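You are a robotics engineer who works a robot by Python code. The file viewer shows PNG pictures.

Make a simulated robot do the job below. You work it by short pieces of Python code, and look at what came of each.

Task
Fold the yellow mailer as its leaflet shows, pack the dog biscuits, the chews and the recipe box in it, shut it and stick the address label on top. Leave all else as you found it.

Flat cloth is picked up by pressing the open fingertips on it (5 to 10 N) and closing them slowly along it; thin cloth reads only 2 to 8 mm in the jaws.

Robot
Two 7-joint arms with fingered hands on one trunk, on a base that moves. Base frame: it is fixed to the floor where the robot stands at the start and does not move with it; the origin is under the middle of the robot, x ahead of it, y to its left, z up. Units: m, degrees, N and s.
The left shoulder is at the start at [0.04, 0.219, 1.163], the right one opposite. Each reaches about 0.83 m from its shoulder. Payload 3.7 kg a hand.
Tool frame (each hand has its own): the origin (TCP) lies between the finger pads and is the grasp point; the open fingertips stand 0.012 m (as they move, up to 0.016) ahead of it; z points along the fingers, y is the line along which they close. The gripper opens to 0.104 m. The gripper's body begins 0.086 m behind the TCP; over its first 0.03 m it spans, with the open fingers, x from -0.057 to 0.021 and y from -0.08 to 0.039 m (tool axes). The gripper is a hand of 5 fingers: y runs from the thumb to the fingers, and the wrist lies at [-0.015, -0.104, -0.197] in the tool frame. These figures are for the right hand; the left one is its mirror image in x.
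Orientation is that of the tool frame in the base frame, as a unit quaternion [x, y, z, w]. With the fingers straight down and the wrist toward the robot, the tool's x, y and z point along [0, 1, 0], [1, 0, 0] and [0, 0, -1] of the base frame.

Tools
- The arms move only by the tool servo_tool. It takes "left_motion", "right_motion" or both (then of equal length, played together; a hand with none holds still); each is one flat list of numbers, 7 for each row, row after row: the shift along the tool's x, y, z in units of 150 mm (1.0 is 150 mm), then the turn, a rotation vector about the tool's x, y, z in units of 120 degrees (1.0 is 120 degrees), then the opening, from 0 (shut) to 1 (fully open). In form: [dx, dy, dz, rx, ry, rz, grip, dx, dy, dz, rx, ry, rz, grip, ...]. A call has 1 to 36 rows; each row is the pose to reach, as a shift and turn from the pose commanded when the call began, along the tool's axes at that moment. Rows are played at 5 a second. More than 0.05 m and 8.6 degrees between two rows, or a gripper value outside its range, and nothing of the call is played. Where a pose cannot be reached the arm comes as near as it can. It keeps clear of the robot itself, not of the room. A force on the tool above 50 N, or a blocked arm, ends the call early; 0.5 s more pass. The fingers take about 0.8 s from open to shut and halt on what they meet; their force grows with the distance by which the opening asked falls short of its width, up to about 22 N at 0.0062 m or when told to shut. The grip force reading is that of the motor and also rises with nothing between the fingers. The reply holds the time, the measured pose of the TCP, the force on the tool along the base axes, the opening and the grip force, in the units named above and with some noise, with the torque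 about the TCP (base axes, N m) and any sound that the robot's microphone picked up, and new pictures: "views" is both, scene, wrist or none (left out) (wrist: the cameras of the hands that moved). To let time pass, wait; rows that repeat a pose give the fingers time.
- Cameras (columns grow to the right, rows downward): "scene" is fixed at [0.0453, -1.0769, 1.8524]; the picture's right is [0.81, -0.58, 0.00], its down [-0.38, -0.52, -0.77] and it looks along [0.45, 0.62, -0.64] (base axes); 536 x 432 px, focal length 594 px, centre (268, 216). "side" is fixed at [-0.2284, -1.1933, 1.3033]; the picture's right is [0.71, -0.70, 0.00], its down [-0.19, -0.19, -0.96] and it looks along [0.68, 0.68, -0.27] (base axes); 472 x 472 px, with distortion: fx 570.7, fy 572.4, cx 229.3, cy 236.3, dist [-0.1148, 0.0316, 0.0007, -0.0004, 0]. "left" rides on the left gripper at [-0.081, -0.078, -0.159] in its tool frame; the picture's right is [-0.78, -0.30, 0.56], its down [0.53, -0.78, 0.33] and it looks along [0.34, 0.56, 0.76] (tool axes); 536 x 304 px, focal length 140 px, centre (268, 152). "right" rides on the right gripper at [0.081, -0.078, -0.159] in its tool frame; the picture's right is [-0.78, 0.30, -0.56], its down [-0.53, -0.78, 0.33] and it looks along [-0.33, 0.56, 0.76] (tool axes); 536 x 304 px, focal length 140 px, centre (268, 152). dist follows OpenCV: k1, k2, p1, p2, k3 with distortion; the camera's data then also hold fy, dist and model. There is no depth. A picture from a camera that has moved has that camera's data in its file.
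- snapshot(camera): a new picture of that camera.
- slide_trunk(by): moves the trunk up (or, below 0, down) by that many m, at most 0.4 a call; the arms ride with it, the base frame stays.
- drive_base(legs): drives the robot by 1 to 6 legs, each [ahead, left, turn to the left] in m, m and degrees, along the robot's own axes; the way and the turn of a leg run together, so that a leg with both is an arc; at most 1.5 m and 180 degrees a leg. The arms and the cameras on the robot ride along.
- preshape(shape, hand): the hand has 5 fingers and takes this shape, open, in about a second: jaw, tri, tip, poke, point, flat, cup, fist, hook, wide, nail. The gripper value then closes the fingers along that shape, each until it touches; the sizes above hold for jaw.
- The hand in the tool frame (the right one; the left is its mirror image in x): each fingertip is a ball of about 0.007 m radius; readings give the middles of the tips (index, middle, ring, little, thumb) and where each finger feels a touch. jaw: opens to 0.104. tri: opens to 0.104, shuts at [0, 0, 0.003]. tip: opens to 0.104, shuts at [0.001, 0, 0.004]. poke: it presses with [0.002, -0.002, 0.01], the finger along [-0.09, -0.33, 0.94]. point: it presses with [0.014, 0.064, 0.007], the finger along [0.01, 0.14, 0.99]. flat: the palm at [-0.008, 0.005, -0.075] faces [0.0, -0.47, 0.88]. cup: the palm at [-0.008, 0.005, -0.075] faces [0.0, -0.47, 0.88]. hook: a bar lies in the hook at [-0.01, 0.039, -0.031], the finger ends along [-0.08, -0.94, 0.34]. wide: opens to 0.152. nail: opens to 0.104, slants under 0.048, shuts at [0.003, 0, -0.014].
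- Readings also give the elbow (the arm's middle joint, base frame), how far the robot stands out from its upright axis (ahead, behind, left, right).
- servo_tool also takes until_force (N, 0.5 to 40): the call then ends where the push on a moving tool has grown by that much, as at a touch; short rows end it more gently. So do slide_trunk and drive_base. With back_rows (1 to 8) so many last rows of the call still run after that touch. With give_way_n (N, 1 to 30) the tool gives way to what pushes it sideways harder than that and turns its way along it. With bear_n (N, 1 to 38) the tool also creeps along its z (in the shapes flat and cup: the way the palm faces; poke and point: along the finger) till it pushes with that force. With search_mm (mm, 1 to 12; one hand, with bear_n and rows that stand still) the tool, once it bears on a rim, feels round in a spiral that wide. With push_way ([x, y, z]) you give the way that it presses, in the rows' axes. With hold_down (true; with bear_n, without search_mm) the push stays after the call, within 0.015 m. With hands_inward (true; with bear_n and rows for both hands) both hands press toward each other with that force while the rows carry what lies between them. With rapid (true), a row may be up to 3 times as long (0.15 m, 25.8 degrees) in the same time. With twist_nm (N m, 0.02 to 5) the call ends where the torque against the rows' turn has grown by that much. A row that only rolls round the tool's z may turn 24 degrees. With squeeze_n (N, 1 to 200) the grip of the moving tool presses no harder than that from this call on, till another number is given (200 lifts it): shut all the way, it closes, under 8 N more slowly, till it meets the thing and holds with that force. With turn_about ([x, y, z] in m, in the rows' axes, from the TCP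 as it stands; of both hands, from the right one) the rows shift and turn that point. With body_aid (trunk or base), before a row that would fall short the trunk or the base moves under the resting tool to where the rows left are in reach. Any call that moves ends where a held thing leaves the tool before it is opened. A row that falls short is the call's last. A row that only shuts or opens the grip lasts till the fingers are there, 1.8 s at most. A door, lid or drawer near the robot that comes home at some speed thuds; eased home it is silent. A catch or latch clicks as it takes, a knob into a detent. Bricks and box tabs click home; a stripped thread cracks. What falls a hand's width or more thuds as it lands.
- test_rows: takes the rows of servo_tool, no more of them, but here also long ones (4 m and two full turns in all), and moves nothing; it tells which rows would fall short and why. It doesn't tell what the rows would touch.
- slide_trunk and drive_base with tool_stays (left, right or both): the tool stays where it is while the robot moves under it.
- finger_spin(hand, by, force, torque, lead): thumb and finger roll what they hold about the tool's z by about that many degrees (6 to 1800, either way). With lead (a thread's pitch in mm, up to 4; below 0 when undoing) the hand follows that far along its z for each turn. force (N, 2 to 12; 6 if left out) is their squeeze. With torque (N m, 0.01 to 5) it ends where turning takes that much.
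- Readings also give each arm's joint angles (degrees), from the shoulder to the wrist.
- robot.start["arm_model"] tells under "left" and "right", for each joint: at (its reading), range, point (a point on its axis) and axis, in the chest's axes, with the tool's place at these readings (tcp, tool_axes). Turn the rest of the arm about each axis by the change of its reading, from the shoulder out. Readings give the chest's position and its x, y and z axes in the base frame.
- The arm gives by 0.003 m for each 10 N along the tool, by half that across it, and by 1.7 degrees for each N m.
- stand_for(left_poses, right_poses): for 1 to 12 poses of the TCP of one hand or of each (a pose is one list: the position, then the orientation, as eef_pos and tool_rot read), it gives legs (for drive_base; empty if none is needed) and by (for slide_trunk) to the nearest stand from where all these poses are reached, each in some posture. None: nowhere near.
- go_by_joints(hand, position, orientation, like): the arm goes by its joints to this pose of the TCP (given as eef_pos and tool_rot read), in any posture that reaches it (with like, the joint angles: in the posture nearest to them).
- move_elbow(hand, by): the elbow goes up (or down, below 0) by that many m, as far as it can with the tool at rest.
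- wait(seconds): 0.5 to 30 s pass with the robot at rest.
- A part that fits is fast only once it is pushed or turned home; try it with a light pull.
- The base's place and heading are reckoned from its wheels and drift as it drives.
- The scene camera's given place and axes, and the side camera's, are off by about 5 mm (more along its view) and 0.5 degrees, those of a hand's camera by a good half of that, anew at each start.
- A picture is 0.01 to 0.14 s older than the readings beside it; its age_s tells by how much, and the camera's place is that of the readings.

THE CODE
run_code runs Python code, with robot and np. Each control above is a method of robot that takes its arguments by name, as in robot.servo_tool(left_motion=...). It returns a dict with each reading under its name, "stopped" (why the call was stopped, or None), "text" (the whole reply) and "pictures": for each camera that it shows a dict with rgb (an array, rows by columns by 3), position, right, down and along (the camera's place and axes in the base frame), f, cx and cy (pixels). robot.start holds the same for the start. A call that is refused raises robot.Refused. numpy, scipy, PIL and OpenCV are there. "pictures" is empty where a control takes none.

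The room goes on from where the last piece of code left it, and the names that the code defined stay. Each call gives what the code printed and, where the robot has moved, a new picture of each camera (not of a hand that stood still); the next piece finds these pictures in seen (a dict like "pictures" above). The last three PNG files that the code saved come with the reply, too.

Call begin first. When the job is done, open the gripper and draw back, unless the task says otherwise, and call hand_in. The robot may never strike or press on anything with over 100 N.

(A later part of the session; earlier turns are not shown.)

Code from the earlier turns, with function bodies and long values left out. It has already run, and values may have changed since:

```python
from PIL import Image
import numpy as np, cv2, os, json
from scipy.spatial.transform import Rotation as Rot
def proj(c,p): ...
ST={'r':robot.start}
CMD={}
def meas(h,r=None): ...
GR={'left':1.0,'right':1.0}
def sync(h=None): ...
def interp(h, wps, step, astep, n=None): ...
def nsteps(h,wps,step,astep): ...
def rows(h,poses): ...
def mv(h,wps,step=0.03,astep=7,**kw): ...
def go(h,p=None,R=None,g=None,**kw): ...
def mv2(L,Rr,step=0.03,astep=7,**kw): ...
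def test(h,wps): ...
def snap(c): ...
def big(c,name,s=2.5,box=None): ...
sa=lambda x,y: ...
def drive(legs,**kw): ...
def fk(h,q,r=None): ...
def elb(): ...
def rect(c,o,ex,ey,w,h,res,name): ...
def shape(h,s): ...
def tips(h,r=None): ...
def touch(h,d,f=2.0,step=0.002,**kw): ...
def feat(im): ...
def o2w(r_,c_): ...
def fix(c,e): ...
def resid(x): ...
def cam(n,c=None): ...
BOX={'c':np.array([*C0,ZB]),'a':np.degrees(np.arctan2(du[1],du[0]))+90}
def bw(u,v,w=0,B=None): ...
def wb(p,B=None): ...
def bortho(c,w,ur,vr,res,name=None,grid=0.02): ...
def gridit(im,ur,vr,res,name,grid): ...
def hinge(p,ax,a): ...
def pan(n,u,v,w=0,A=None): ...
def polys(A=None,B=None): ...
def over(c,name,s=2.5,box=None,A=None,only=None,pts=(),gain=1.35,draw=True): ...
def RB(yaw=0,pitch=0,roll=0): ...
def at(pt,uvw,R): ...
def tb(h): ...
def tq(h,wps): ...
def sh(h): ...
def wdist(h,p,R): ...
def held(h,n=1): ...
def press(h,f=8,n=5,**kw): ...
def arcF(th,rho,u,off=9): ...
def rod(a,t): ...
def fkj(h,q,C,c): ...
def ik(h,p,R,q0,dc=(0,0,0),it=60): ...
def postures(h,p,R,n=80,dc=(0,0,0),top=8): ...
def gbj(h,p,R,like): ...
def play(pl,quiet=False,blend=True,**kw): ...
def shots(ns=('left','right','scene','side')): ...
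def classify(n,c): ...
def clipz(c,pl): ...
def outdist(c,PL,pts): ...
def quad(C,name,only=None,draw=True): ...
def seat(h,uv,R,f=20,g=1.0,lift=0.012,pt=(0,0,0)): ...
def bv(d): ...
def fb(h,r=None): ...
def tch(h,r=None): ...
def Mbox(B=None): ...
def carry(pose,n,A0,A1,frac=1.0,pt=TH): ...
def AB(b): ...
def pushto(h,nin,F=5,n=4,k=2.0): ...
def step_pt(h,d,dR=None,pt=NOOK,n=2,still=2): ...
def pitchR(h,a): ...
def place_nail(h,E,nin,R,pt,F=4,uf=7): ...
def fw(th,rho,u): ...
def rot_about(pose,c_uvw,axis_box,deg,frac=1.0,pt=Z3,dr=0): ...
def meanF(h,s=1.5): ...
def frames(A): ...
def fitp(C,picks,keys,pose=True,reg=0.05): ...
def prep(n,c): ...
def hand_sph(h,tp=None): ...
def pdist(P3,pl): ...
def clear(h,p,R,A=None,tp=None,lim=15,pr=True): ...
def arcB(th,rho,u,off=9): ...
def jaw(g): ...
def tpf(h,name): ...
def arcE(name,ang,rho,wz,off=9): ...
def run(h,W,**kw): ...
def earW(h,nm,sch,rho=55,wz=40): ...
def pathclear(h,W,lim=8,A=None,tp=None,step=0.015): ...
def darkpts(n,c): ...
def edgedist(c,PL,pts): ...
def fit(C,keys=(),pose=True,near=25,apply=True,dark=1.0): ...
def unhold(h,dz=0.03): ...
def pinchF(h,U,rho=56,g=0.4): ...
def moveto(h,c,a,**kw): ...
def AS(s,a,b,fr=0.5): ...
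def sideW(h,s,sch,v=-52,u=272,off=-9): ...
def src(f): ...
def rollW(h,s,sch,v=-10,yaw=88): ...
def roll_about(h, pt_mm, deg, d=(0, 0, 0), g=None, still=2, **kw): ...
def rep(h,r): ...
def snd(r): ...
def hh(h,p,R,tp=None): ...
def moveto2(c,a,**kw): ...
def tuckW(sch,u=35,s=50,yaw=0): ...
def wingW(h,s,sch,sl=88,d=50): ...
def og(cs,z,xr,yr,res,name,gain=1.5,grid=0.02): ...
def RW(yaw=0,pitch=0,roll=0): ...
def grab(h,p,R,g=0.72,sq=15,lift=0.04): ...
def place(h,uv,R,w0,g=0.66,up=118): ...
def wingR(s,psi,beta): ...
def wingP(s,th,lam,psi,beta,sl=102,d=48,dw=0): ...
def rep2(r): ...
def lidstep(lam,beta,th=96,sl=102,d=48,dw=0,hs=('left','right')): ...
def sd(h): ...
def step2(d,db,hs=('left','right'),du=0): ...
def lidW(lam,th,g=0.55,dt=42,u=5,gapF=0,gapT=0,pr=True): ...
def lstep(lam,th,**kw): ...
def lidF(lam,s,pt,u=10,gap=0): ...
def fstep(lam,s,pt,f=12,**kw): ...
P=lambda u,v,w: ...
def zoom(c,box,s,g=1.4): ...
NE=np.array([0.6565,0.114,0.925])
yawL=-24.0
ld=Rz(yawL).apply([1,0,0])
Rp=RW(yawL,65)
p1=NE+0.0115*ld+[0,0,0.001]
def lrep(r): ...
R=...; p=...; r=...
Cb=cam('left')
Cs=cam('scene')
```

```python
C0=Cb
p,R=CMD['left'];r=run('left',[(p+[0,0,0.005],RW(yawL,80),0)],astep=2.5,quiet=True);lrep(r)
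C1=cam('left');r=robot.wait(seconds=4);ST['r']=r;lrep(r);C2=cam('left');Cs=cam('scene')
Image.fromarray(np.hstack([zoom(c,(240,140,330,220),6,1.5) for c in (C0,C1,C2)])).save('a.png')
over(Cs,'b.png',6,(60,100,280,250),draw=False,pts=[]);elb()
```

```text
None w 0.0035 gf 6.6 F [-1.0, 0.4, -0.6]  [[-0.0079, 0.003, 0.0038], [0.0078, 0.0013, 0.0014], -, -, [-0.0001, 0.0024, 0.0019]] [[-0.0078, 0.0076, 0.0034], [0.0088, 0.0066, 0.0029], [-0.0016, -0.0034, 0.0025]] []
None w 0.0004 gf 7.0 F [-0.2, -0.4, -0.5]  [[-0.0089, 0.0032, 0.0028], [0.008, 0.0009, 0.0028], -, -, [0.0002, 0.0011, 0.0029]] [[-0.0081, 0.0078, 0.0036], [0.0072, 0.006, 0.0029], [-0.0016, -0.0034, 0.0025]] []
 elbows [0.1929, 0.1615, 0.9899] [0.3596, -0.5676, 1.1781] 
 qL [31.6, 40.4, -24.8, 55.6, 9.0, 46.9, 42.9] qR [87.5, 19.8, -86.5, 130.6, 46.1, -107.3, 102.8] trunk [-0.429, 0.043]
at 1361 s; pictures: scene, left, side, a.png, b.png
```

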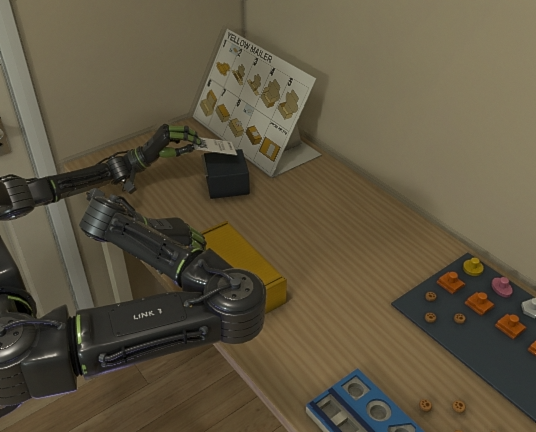

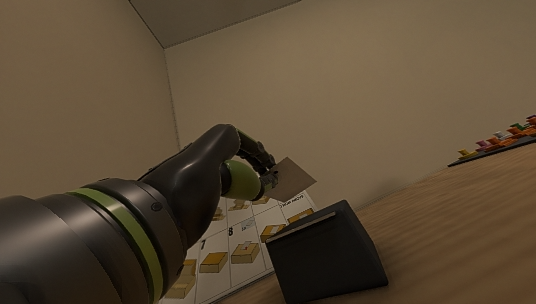

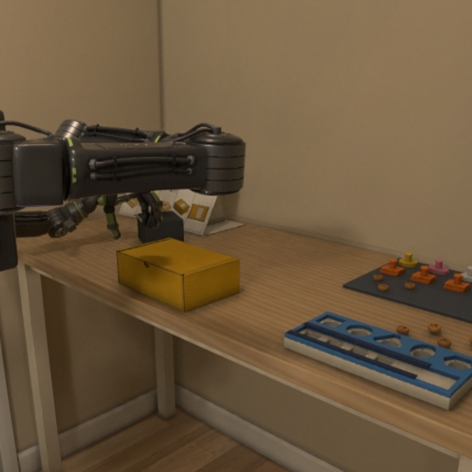

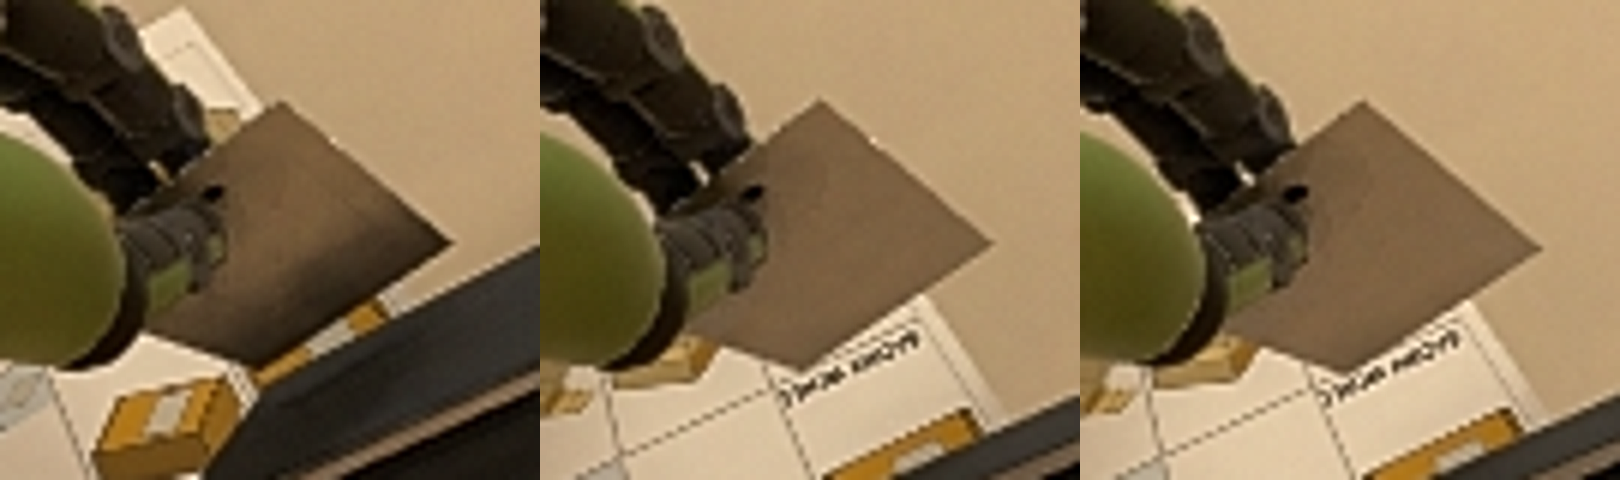

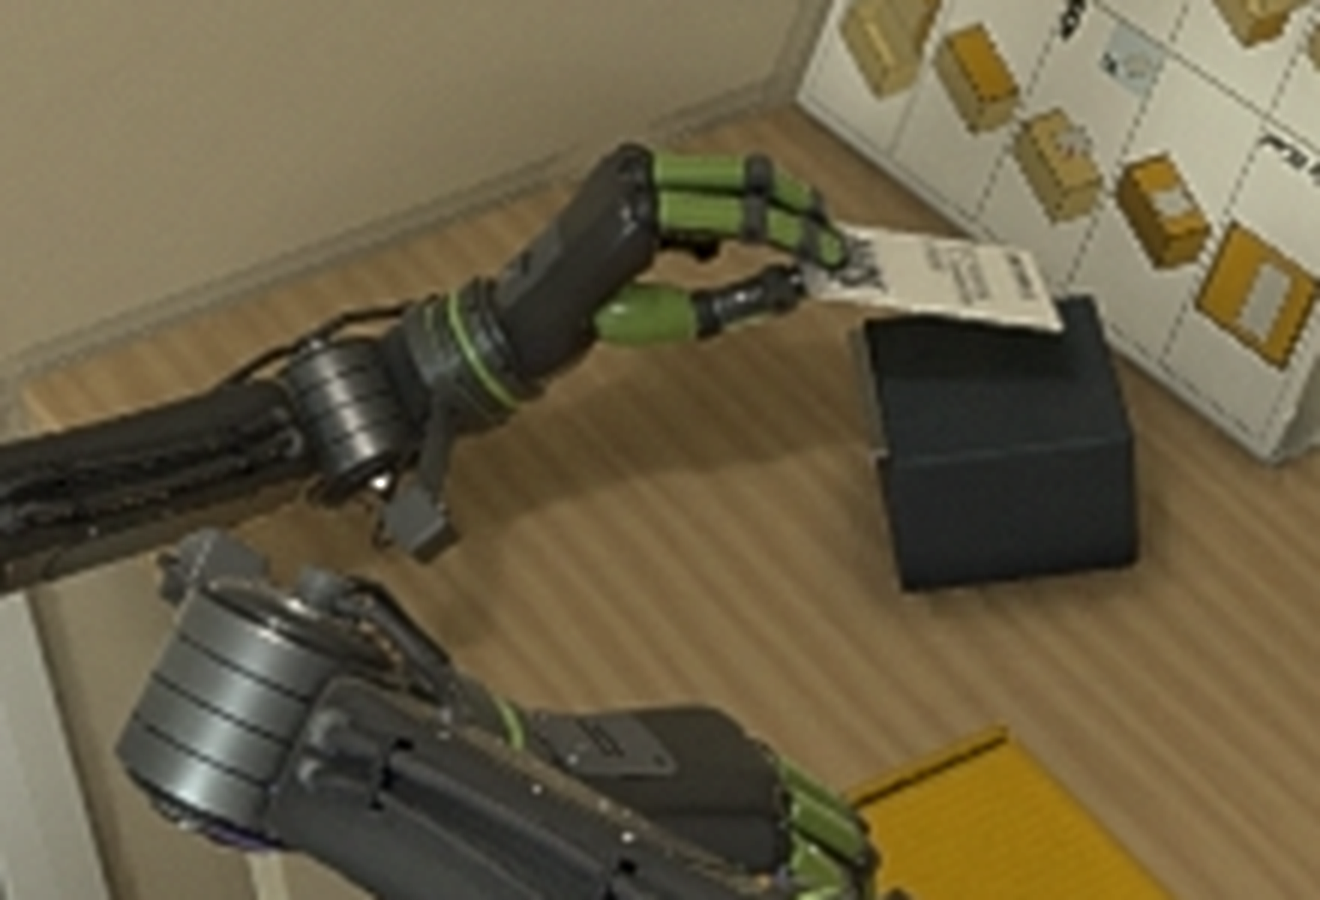

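```python
from scipy.optimize import least_squares
LW,LL=0.075,0.115
LC={'NR':(-LW/2,0,0),'NL':(LW/2,0,0),'FR':(-LW/2,0,LL),'FL':(LW/2,0,LL)}   # label frame like the tool frame (x left, y up, z along)
def labfit(obs,p,R,x0=None):
    def res(x):
        Rl=Rot.from_rotvec(x[3:]);o=[]
        for c,k,uv in obs: o+=list(proj(c,p+R.apply(x[:3]+Rl.apply(LC[k])))-uv)
        return o+[ (x[:3]+Rl.apply([0,0,0.012]))[1]*300-0.6 ]
    s=least_squares(res,x0 if x0 is not None else [0,0.002,-0.01,0,0,0]);print('label in tool',np.round(s.x[:3]*1000,1),np.round(np.degrees(s.x[3:]),1),'res',np.round(s.fun,1));return s.x
zp=lambda x,y,ox,oy,s=6:np.array([ox+(x+0.5)/s-0.5,oy+(y+0.5)/s-0.5])
p,R=meas('left')
LX=labfit([(C2,'NR',zp(283,98,240,140)),(C2,'FR',zp(464,247,240,140)),(C2,'FL',zp(266,374,240,140)),(Cs,'FR',zp(1063,332,60,100)),(Cs,'FL',zp(1029,249,60,100)),(Cs,'NR',zp(812,299,60,100))],p,R)
WL=[(np.array([0.58,0.06,1.04]),RW(-20,80)),(np.array([0.50,-0.10,1.04]),RW(-10,80)),(bw(0.021,-0.045,0.16),RB(0,80)),(bw(0.021,-0.045,0.11),RB(0,80))]
WRr=[(np.array([0.45,-0.38,1.06]),RW(25,10)),(np.array([0.56,-0.40,1.05]),RW(70,15))]
print(robot.test_rows(right_motion=rows('right',interp('right',WRr+[(bw(0.021,0.045,0.09),RW(70,15))],9,999)))['text'])
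_=postures('left',bw(0.021,-0.045,0.11),RB(0,80),top=6)
_=postures('left',bw(0.021,-0.045,0.11),RB(0,80),dc=(-0.06,-0.06,0),top=6)
```

```text
label in tool [ 1.   2.3 -9. ] [ 6.7  1.1 -4.7] res [ 0.4 -0.  -0.1  0.7  0.6 -0.3 -0.2 -0.7  0.   0.  -0.6 -0.7 -0.3]
every row is in reach
right fingertips at the last pose, as now bent (base frame): [[0.578, -0.237, 0.947], [0.594, -0.243, 0.946], [0.608, -0.249, 0.95], [0.623, -0.256, 0.962], [0.559, -0.306, 0.929]]
 margin 37 [ 25.  14. -77.  98.  90.  77. -83.] elbow [0.19 0.02 0.91]
 margin 31 [ 32.  15. -85.  98. -85. -84.  97.] elbow [0.22 0.03 0.93]
 margin 26 [   3.    3.  -50.   98. -115.  -51.  103.] elbow [ 0.08 -0.03  0.87]
 margin 14 [ -8.  -9. -34.  98.  40.  37. -61.] elbow [ 0.02 -0.1   0.88]
 margin 11 [  51.   13. -108.   98.  -68. -104.  102.] elbow [0.29 0.02 0.99]
 margin 2 [  61.    9. -119.   98.  122.  113.  -73.] elbow [ 0.32 -0.    1.03]
 margin 45 [ 28.  22. -70.  96. -87. -70. 105.] elbow [0.14 0.   0.93]
 margin 43 [ 30.  22. -73.  96.  95.  72. -75.] elbow [0.15 0.01 0.93]
 margin 34 [  11.   11.  -46.   96. -106.  -49.  108.] elbow [ 0.06 -0.05  0.88]
 margin 22 [  1.  -1. -30.  96.  51.  34. -60.] elbow [ 0.02 -0.11  0.87]
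 margin 17 [  57.   22. -108.   96.  -63.  -98.  112.] elbow [0.24 0.01 1.02]
 margin 6 [  68.   17. -124.   96.  129.  109.  -60.] elbow [ 0.27 -0.02  1.07]
at 1361 s; pictures: scene, side
```

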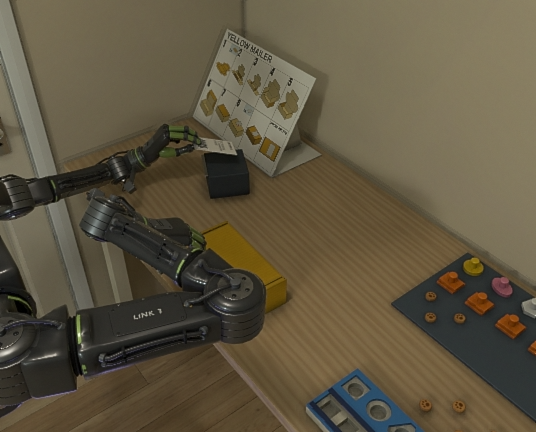

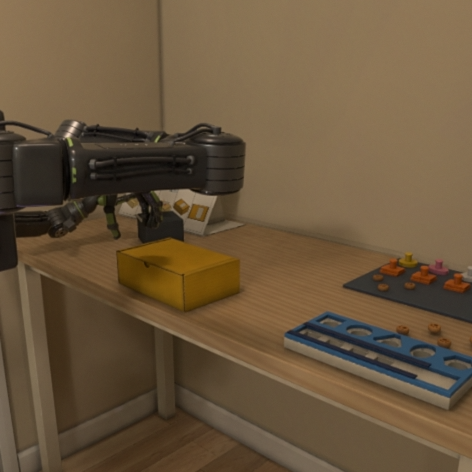

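```python
r=run('right',WRr,step=0.04,astep=8,quiet=True)
r=shape('right','poke');elb()
W=[(w[0],w[1],0) for w in WL[:3]]
print(robot.test_rows(left_motion=rows('left',interp('left',[(w[0],w[1],0) for w in WL],9,999)))['text'])
pathclear('left',W,lim=40);print(hh('left',*WL[2]),hh('left',*WL[3]))
r=run('left',W,step=0.022,astep=4);lrep(r);elb()
C=shots();quad(C,'a.png',only=['lid'],draw=True)
```

```text
poke 0.0002 [[0.0012, 0.0062, 0.0053], [-0.0093, -0.0036, -0.0458], [-0.0245, -0.0068, -0.0519], [-0.0388, -0.0089, -0.055], [0.0098, 0.0002, -0.0387]]
 elbows [0.1929, 0.1615, 0.9899] [0.275, -0.7034, 1.1566] 
 qL [31.5, 40.4, -24.7, 55.6, 9.0, 46.9, 42.9] qR [79.3, 48.5, -69.6, 86.3, 113.1, -59.0, -39.5] trunk [-0.429, 0.043]
every row is in reach
left fingertips at the last pose, as now bent (base frame): [[0.489, -0.282, 0.968], [0.488, -0.266, 0.966], [0.418, -0.249, 0.968], [0.413, -0.237, 0.968], [0.485, -0.275, 0.957]]
path {'table': ('wrist', 34)}
('t0', 't0', 123) ('t0', 't0', 140)
t=1372.5 stop=None
 l p=[ 0.4823 -0.2753  1.0119] dp=[ 0.  -2.6 -0.1] dA=0.5 F=[-0.1, 0.8, -0.1] T=[0.02, 0.01, 0.0] w=0.0006 gf=6.7
  | left_touch: [[-0.0095, 0.0034, 0.003], [0.0076, 0.0012, 0.003], -, -, [-0.0007, 0.0009, 0.0031]]
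  | left joints allow a turn about the tool's z of: [90.0, -50.0]
None w 0.0006 gf 6.7 F [-0.1, 0.8, -0.1]  [[-0.0095, 0.0034, 0.003], [0.0076, 0.0012, 0.003], -, -, [-0.0007, 0.0009, 0.0031]] [[-0.0081, 0.0078, 0.0036], [0.0072, 0.006, 0.0029], [-0.0016, -0.0034, 0.0025]] []
 elbows [0.1554, 0.008, 0.8931] [0.2784, -0.7019, 1.1699] 
 qL [17.8, 11.6, -64.6, 107.0, 88.0, 64.4, -93.0] qR [82.9, 49.2, -75.2, 86.1, 116.5, -56.6, -40.9] trunk [-0.429, 0.043]
at 1373 s; pictures: scene, right, left, side, a.png
```

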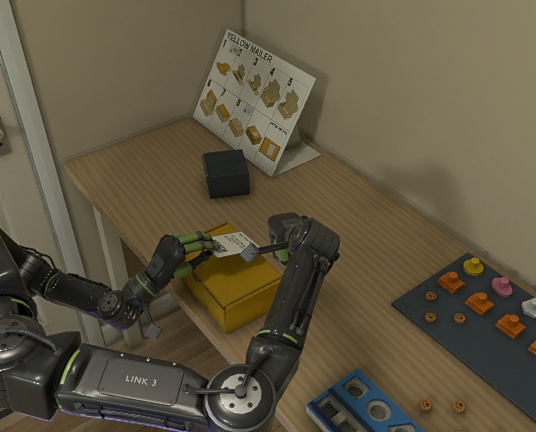

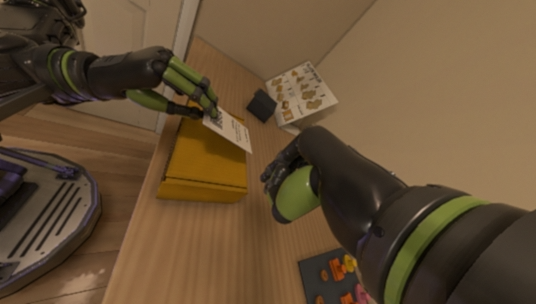

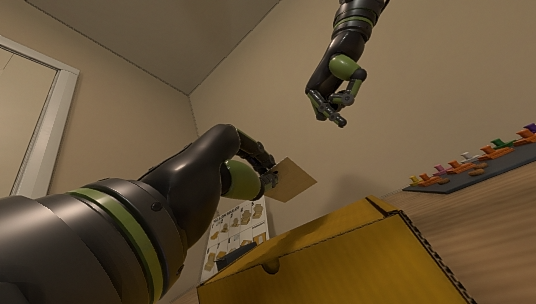

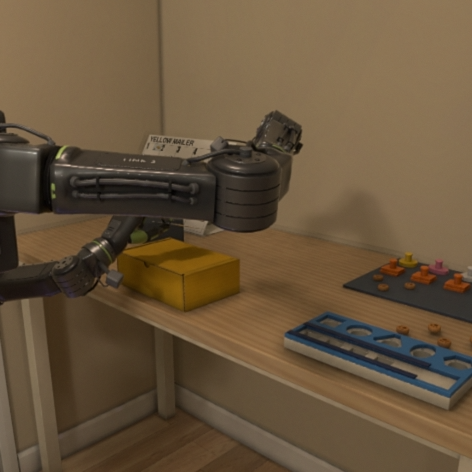

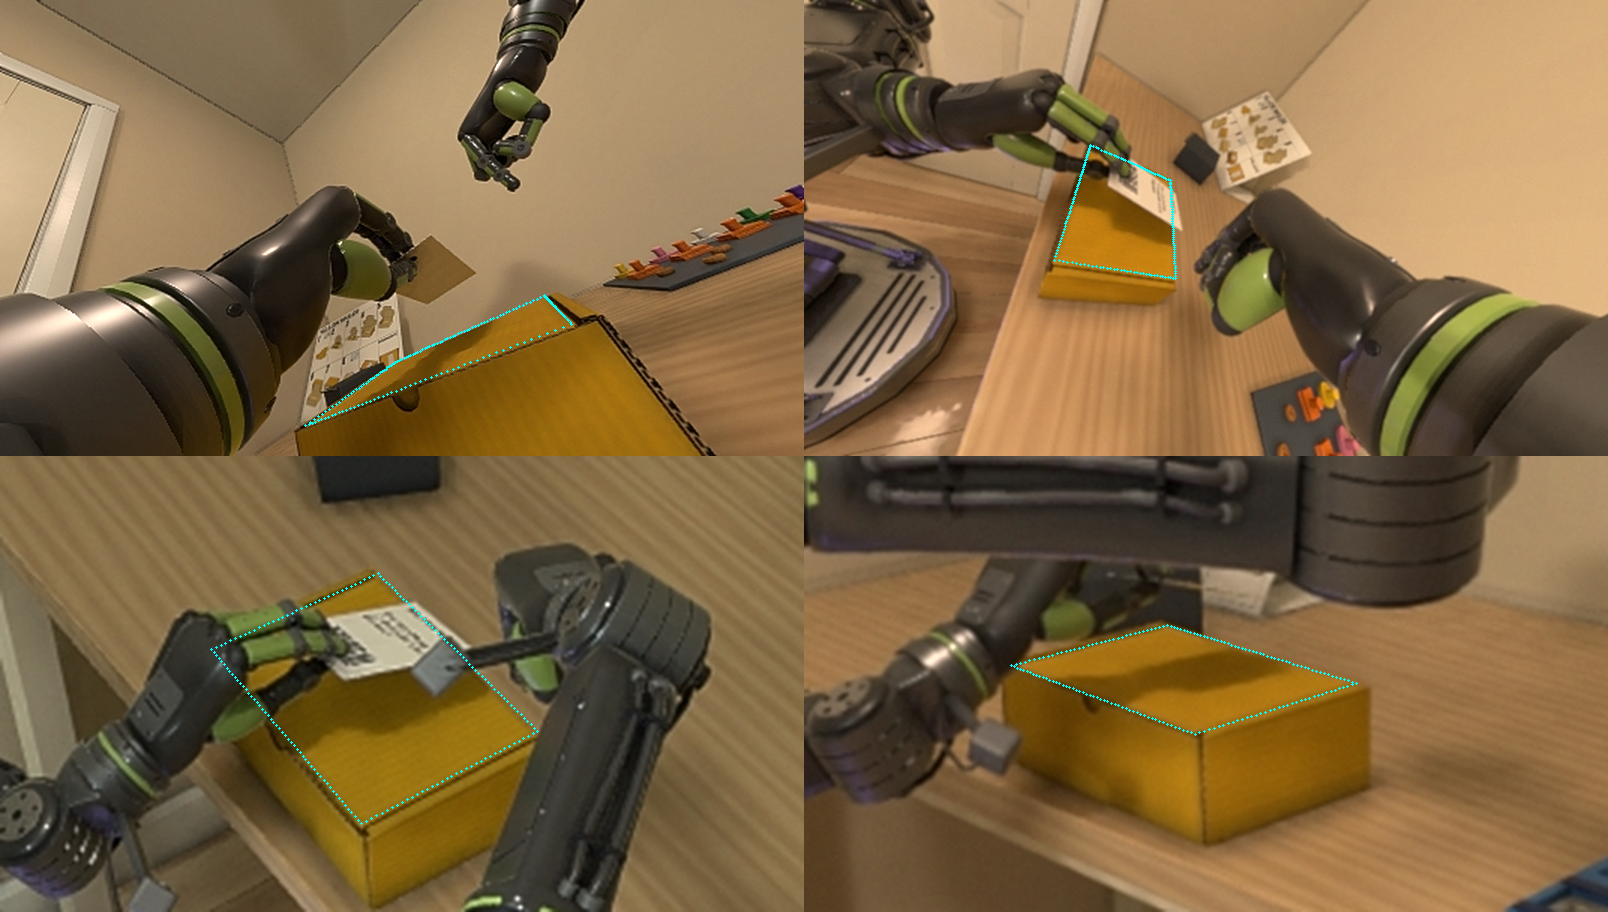

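```python
def labpts(x=None):
    x=LX if x is None else x;p,R=meas('left');Rl=Rot.from_rotvec(x[3:]);return {k:p+R.apply(x[:3]+Rl.apply(v)) for k,v in LC.items()}
def labview(C,name,pts=None):
    pts=pts if pts is not None else list(labpts().values());ims=[];org={}
    for n in ('left','right','scene'):
        c=C[n];u=proj(c,np.mean(pts,0)).astype(int);org[n]=(int(u[0]-45),int(u[1]-45));ims.append(over(c,None,6,(u[0]-45,u[1]-45,u[0]+45,u[1]+45),draw=False,pts=pts,gain=1.15))
    Image.fromarray(np.hstack(ims)).save(name);print(org);return org
org=labview(C,'a.png');print({k:np.round(wb(v)*1000,1).tolist() for k,v in labpts().items()})
print(BOX)
```

```text
{'left': (239, 138), 'right': (185, 80), 'scene': (184, 197)}
{'NR': [60.0, -51.9, 166.3], 'NL': [-14.8, -54.9, 161.2], 'FR': [57.9, 58.0, 132.7], 'FL': [-16.9, 55.0, 127.5]}
{'c': array([ 0.5273, -0.2518,  0.852 ]), 'a': np.float64(-0.17658638980754504)}
at 1373 s; pictures: a.png
```

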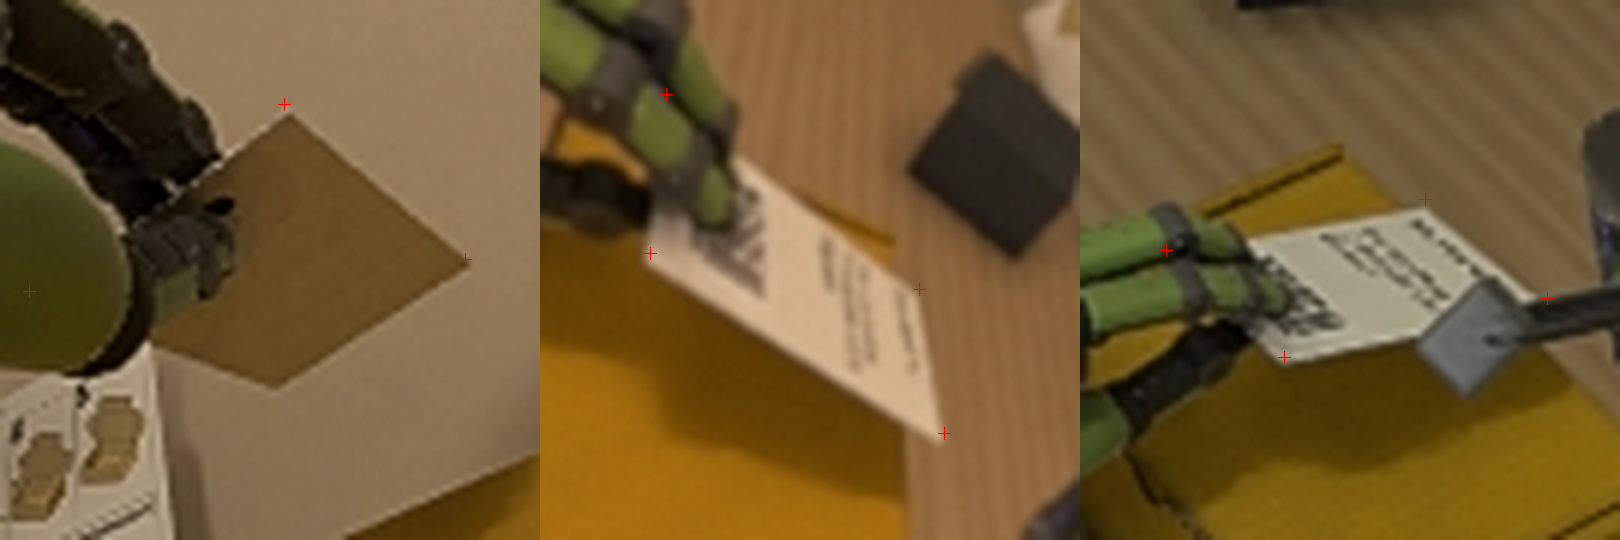

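```python
p,R=meas('left')
ob=lambda n,k,x,y:(C[n],k,zp(x,y,*org[n]))
LX=labfit([ob('left','NR',290,113),ob('left','FR',472,263),ob('left','FL',275,390),ob('right','NR',103,263),ob('right','FR',402,445),ob('right','FL',377,291),ob('scene','NR',203,366),ob('scene','FL',342,205)],p,R,LX)
fit(C,keys=('lid',),apply=False,near=8)
def labpose(tilt,u=21,vfar=57,w=80):
    Rl=RB(0,90-tilt);o=bw(u/1000,vfar/1000,w/1000)-Rl.apply([0,0,LL]);R=Rl*Rot.from_rotvec(LX[3:]).inv();return o-R.apply(LX[:3]),R
pa,Ra=labpose(21,w=100);pb,Rb=labpose(21,w=84)
print(np.round(wb(pb)*1000,1));clear('left',pb,Rb,lim=20)
r=run('left',[(pa,Ra,0)],step=0.01,astep=2,quiet=True)
r=run('left',[(pb,Rb,0)]*2,step=0.004,astep=2,until_force=2.5);lrep(r)
C=shots();org=labview(C,'a.png');print({k:np.round(wb(v)*1000,1).tolist() for k,v in labpts().items()})
Image.fromarray(np.hstack([bortho(C[n],0.079,(-0.14,0.14),(-0.1,0.1),0.0004) for n in ('right','scene')])).save('b.png')
```

```text
label in tool [ 0.2  0.1 -9.3] [ 6.8  1.1 -4.2] res [ 0.3 -0.2 -0.   0.4  0.  -0.6  0.1 -0.3 -0.5 -1.1 -0.3  0.4  0.2 -0.2  0.6  0.1 -1. ]
fit: d= [-1.5 -2. ] da=0.0 {'lid': 91.1} c [ 0.5259 -0.2539  0.852 ] a -0.1 cost 873
[ 21.5 -41.4 122.8]
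{}
t=1374.8 stop=None
 l p=[ 0.4873 -0.2736  0.9725] dp=[ 1.4 -0.4 -2.3] dA=0.3 F=[0.1, -0.1, -0.5] T=[0.04, 0.05, 0.01] w=0.0000 gf=6.7
  | left_touch: [[-0.0087, 0.0034, 0.0034], [0.0079, 0.0014, 0.0024], -, -, [-0.0011, 0.0012, 0.0027]]
  | left joints allow a turn about the tool's z of: [90.0, -50.0]
None w 0.0 gf 6.7 F [0.1, -0.1, -0.5]  [[-0.0087, 0.0034, 0.0034], [0.0079, 0.0014, 0.0024], -, -, [-0.0011, 0.0012, 0.0027]] [[-0.0086, 0.0068, 0.0042], [0.0089, 0.0068, 0.0028], [-0.0016, -0.0034, 0.0025]] []
{'left': (241, 140), 'right': (177, 94), 'scene': (186, 211)}
{'NR': [59.0, -48.8, 122.8], 'NL': [-16.0, -49.1, 122.9], 'FR': [58.4, 58.6, 81.6], 'FL': [-16.6, 58.2, 81.7]}
at 1375 s; pictures: scene, left, side, a.png, b.png
```

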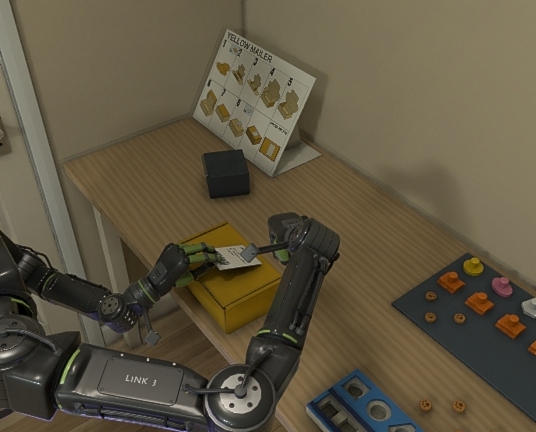

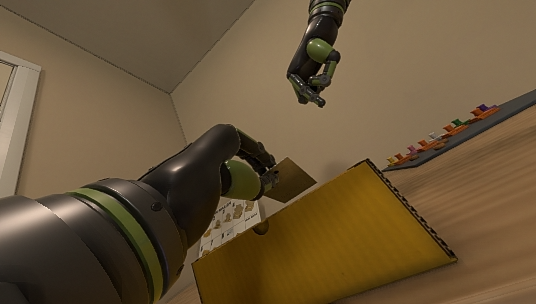

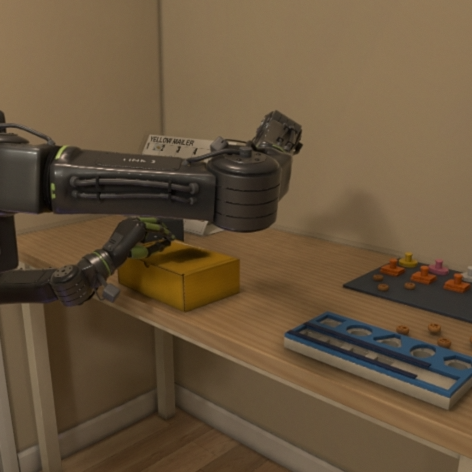

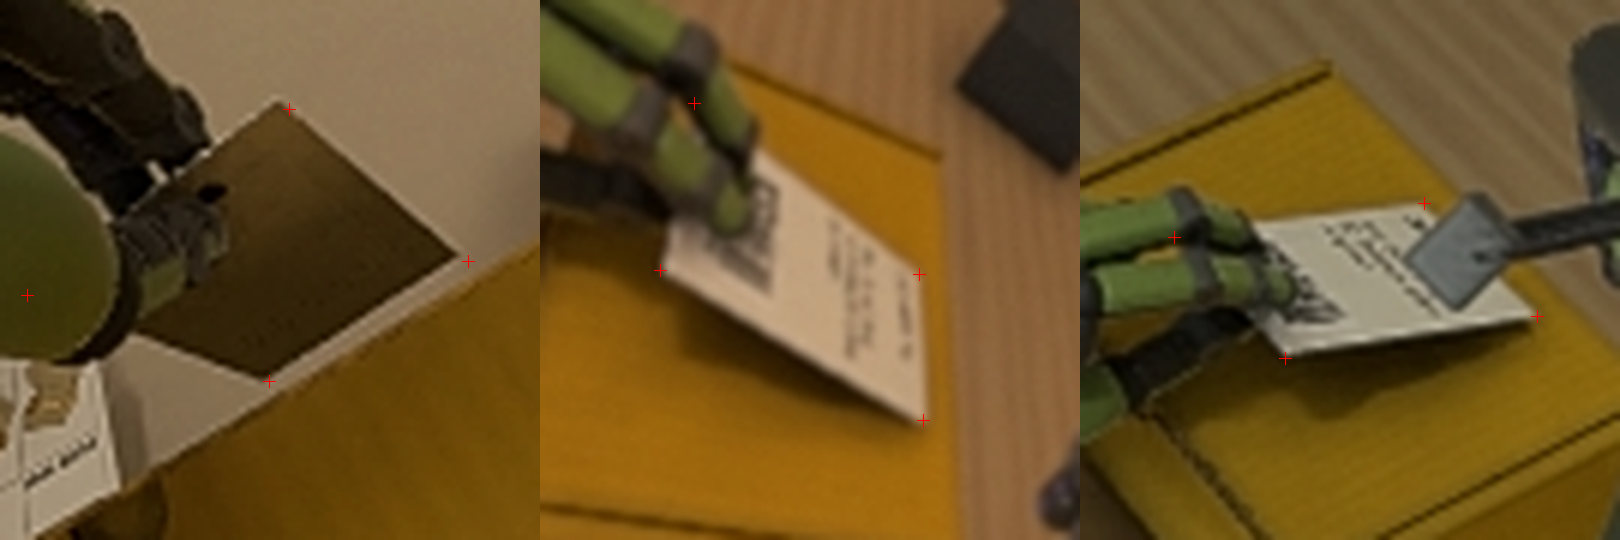

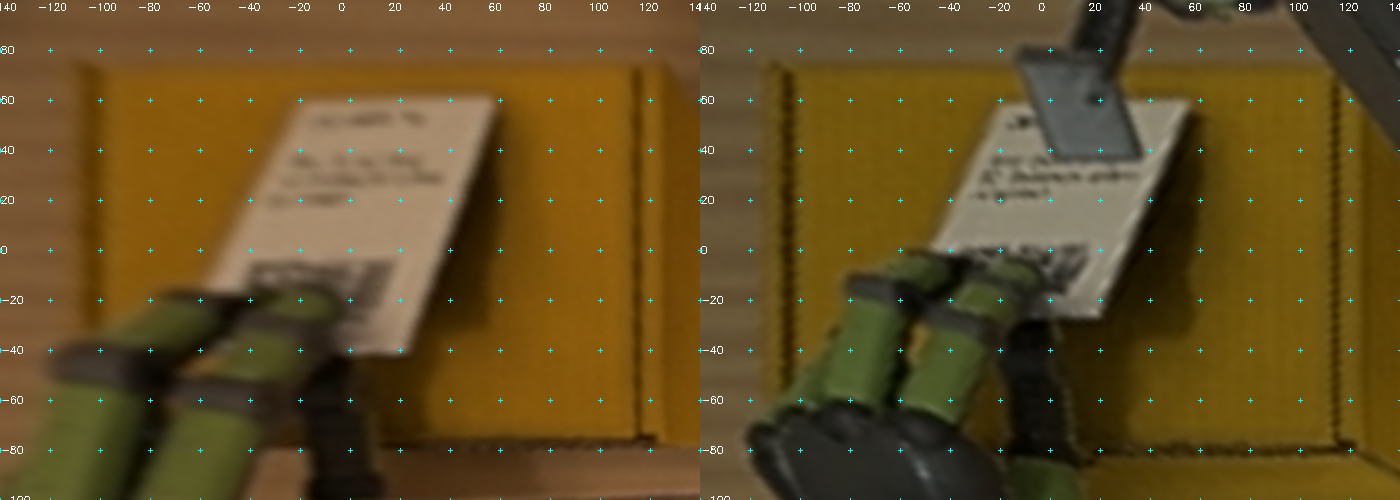

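```python
pb,Rb=labpose(21,u=23,vfar=54.5,w=82);r=run('left',[(pb,Rb,0)]*3,step=0.003,quiet=True)
pb,Rb=labpose(21,u=23,vfar=54.5,w=77);r=run('left',[(pb,Rb,0)]*3,step=0.002,until_force=2,quiet=True);lrep(r)
print({k:np.round(wb(v)*1000,1).tolist() for k,v in labpts().items()})
PT=LX[:3]+Rot.from_rotvec(LX[3:]).apply([0,0,0.012])
def pivot(tilt,extra):
    Rl=RB(0,90-tilt);x=bw(0.023,0.0545,0.077)-Rl.apply([0,0,LL-0.012])
    R=RB(0,90-tilt-extra)*Rot.from_rotvec(LX[3:]).inv();return x-R.apply(PT),R,0
W=[pivot(19,4),pivot(17,9),pivot(15,14)]
for w in W+[pivot(12,24)]:clear('left',w[0],w[1],lim=12)
r=run('left',W+[W[-1]],step=0.002,astep=1.2,until_force=2.5,quiet=True);lrep(r)
C=shots();org=labview(C,'a.png',pts=[bw(0.0605,0.0545,0.077),bw(-0.0145,0.0545,0.077),bw(0.0605,0.0545-LL*np.cos(np.radians(15)),0.077+LL*np.sin(np.radians(15)))])
Image.fromarray(np.hstack([bortho(C[n],0.0765,(-0.14,0.14),(-0.1,0.1),0.0004) for n in ('right','scene')])).save('b.png')
```

```text
None w 0.0003 gf 6.9 F [0.2, -0.4, -0.2]  [[-0.0075, 0.0032, 0.0021], [0.0077, 0.0003, 0.0028], -, -, [0.0009, 0.0008, 0.0035]] [[-0.0087, 0.0072, 0.0044], [0.0089, 0.0068, 0.0028], [-0.0016, -0.0034, 0.0025]] []
{'NR': [62.6, -51.8, 116.8], 'NL': [-12.4, -52.1, 116.9], 'FR': [62.0, 55.6, 75.6], 'FL': [-13.0, 55.2, 75.7]}
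{}
{}
{}
{}
None w 0.0 gf 7.2 F [-0.5, 0.3, 0.0]  [[-0.009, 0.0017, 0.0049], [0.009, 0.0009, 0.0043], -, -, [-0.0014, 0.0016, 0.0008]] [[-0.0087, 0.0072, 0.0044], [0.0089, 0.0068, 0.0028], [-0.0009, -0.0057, 0.0021]] []
{'left': (247, 131), 'right': (180, 104), 'scene': (195, 218)}
at 1379 s; pictures: scene, left, side, a.png, b.png
```

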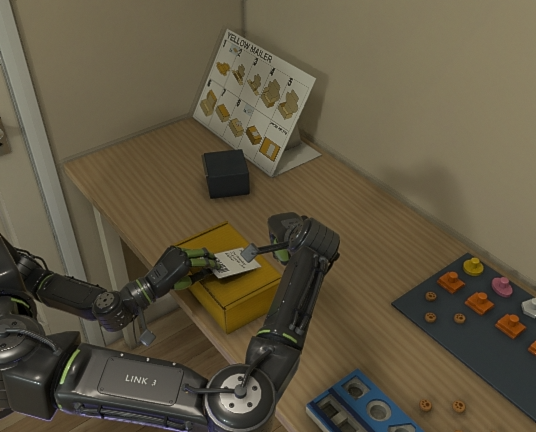

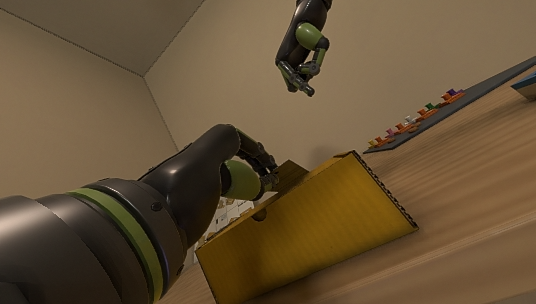

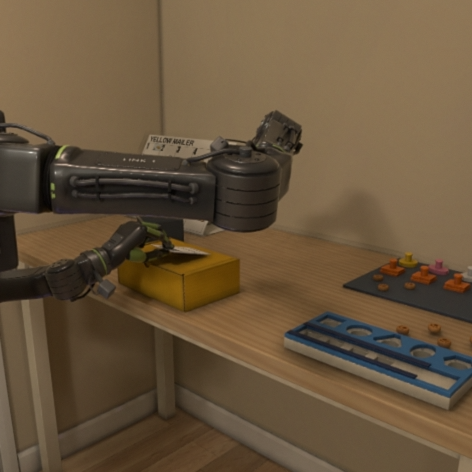

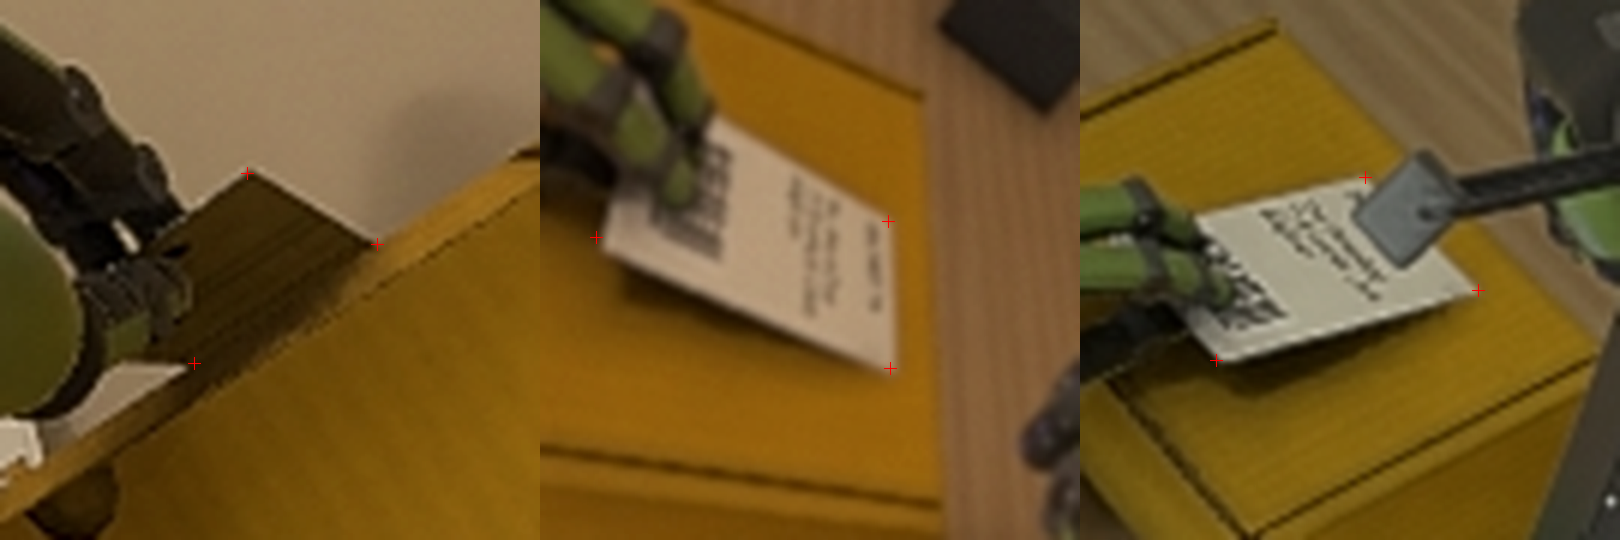

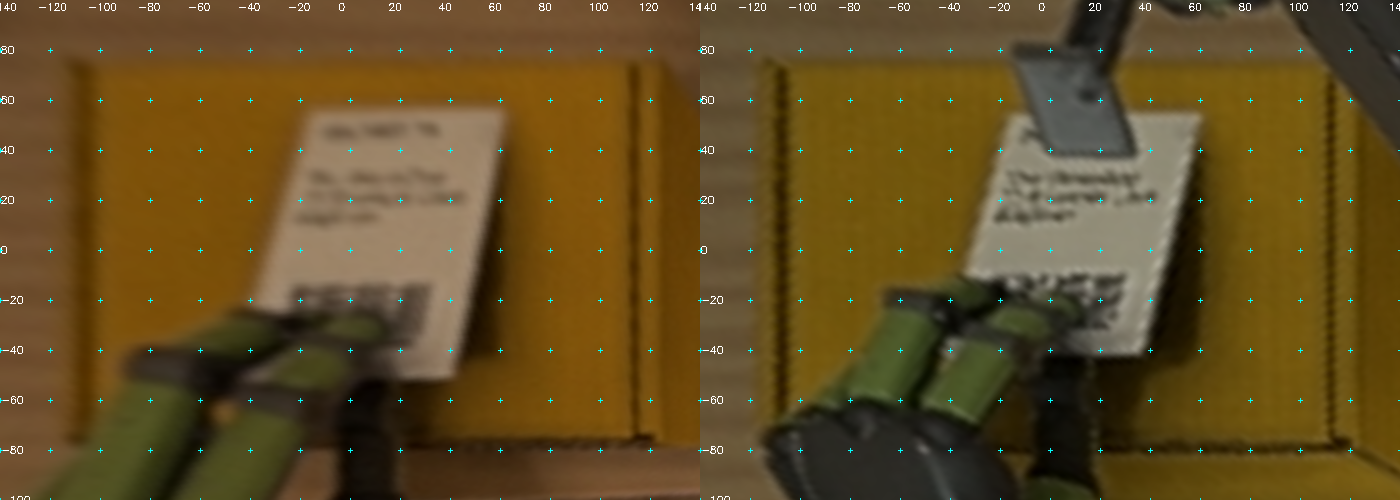

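```python
W=[pivot(13.5,19),pivot(12,23)]
r=run('left',W+[W[-1]],step=0.002,astep=1.2,until_force=2.5,quiet=True);lrep(r)
PK=np.array([0.0014,0.0062,0.005]);Rk=RW(75,18)
pk=at(PK,(23,38,100),Rk);print(hh('right',pk,Rk),hh('right',at(PK,(23,38,87),Rk),Rk))
GR['right']=0.0
r=run('right',[(pk+[0,-0.01,0.04],Rk),(pk,Rk),(pk,Rk)],step=0.02,quiet=True);rep('right',r)
C=shots();org=labview(C,'a.png',pts=[bw(0.0605,0.0545,0.077),bw(-0.0145,0.0545,0.077),bw(0.0605,0.0545-LL*np.cos(np.radians(12)),0.077+LL*np.sin(np.radians(12)))])
Image.fromarray(np.hstack([bortho(C[n],0.0765,(-0.14,0.14),(-0.1,0.1),0.0004) for n in ('right','scene')])).save('b.png')
```

```text
None w 0.0 gf 6.9 F [0.1, -0.3, 1.3]  [[-0.0088, 0.0042, 0.0067], [0.0093, 0.0006, 0.005], -, -, [-0.0014, 0.0, 0.001]] [[-0.0087, 0.0072, 0.0044], [0.0089, 0.0068, 0.0028], [-0.0009, -0.0057, 0.0021]] []
('f0', 't0', 61) ('th', 't0', 59)
None [[28.7, 35.7, 100.7], [50.2, 41.6, 146.8], [60.1, 55.4, 153.6], [43.8, 28.1, 141.9]] F [-0.2 -0.1  0.1] [ 0.3 -0.5  0.4] T [0.04, 0.01, 0.01] w 0.0002 0.1 []
{'left': (244, 126), 'right': (201, 138), 'scene': (195, 218)}
at 1384 s; pictures: scene, right, left, side, a.png, b.png
```

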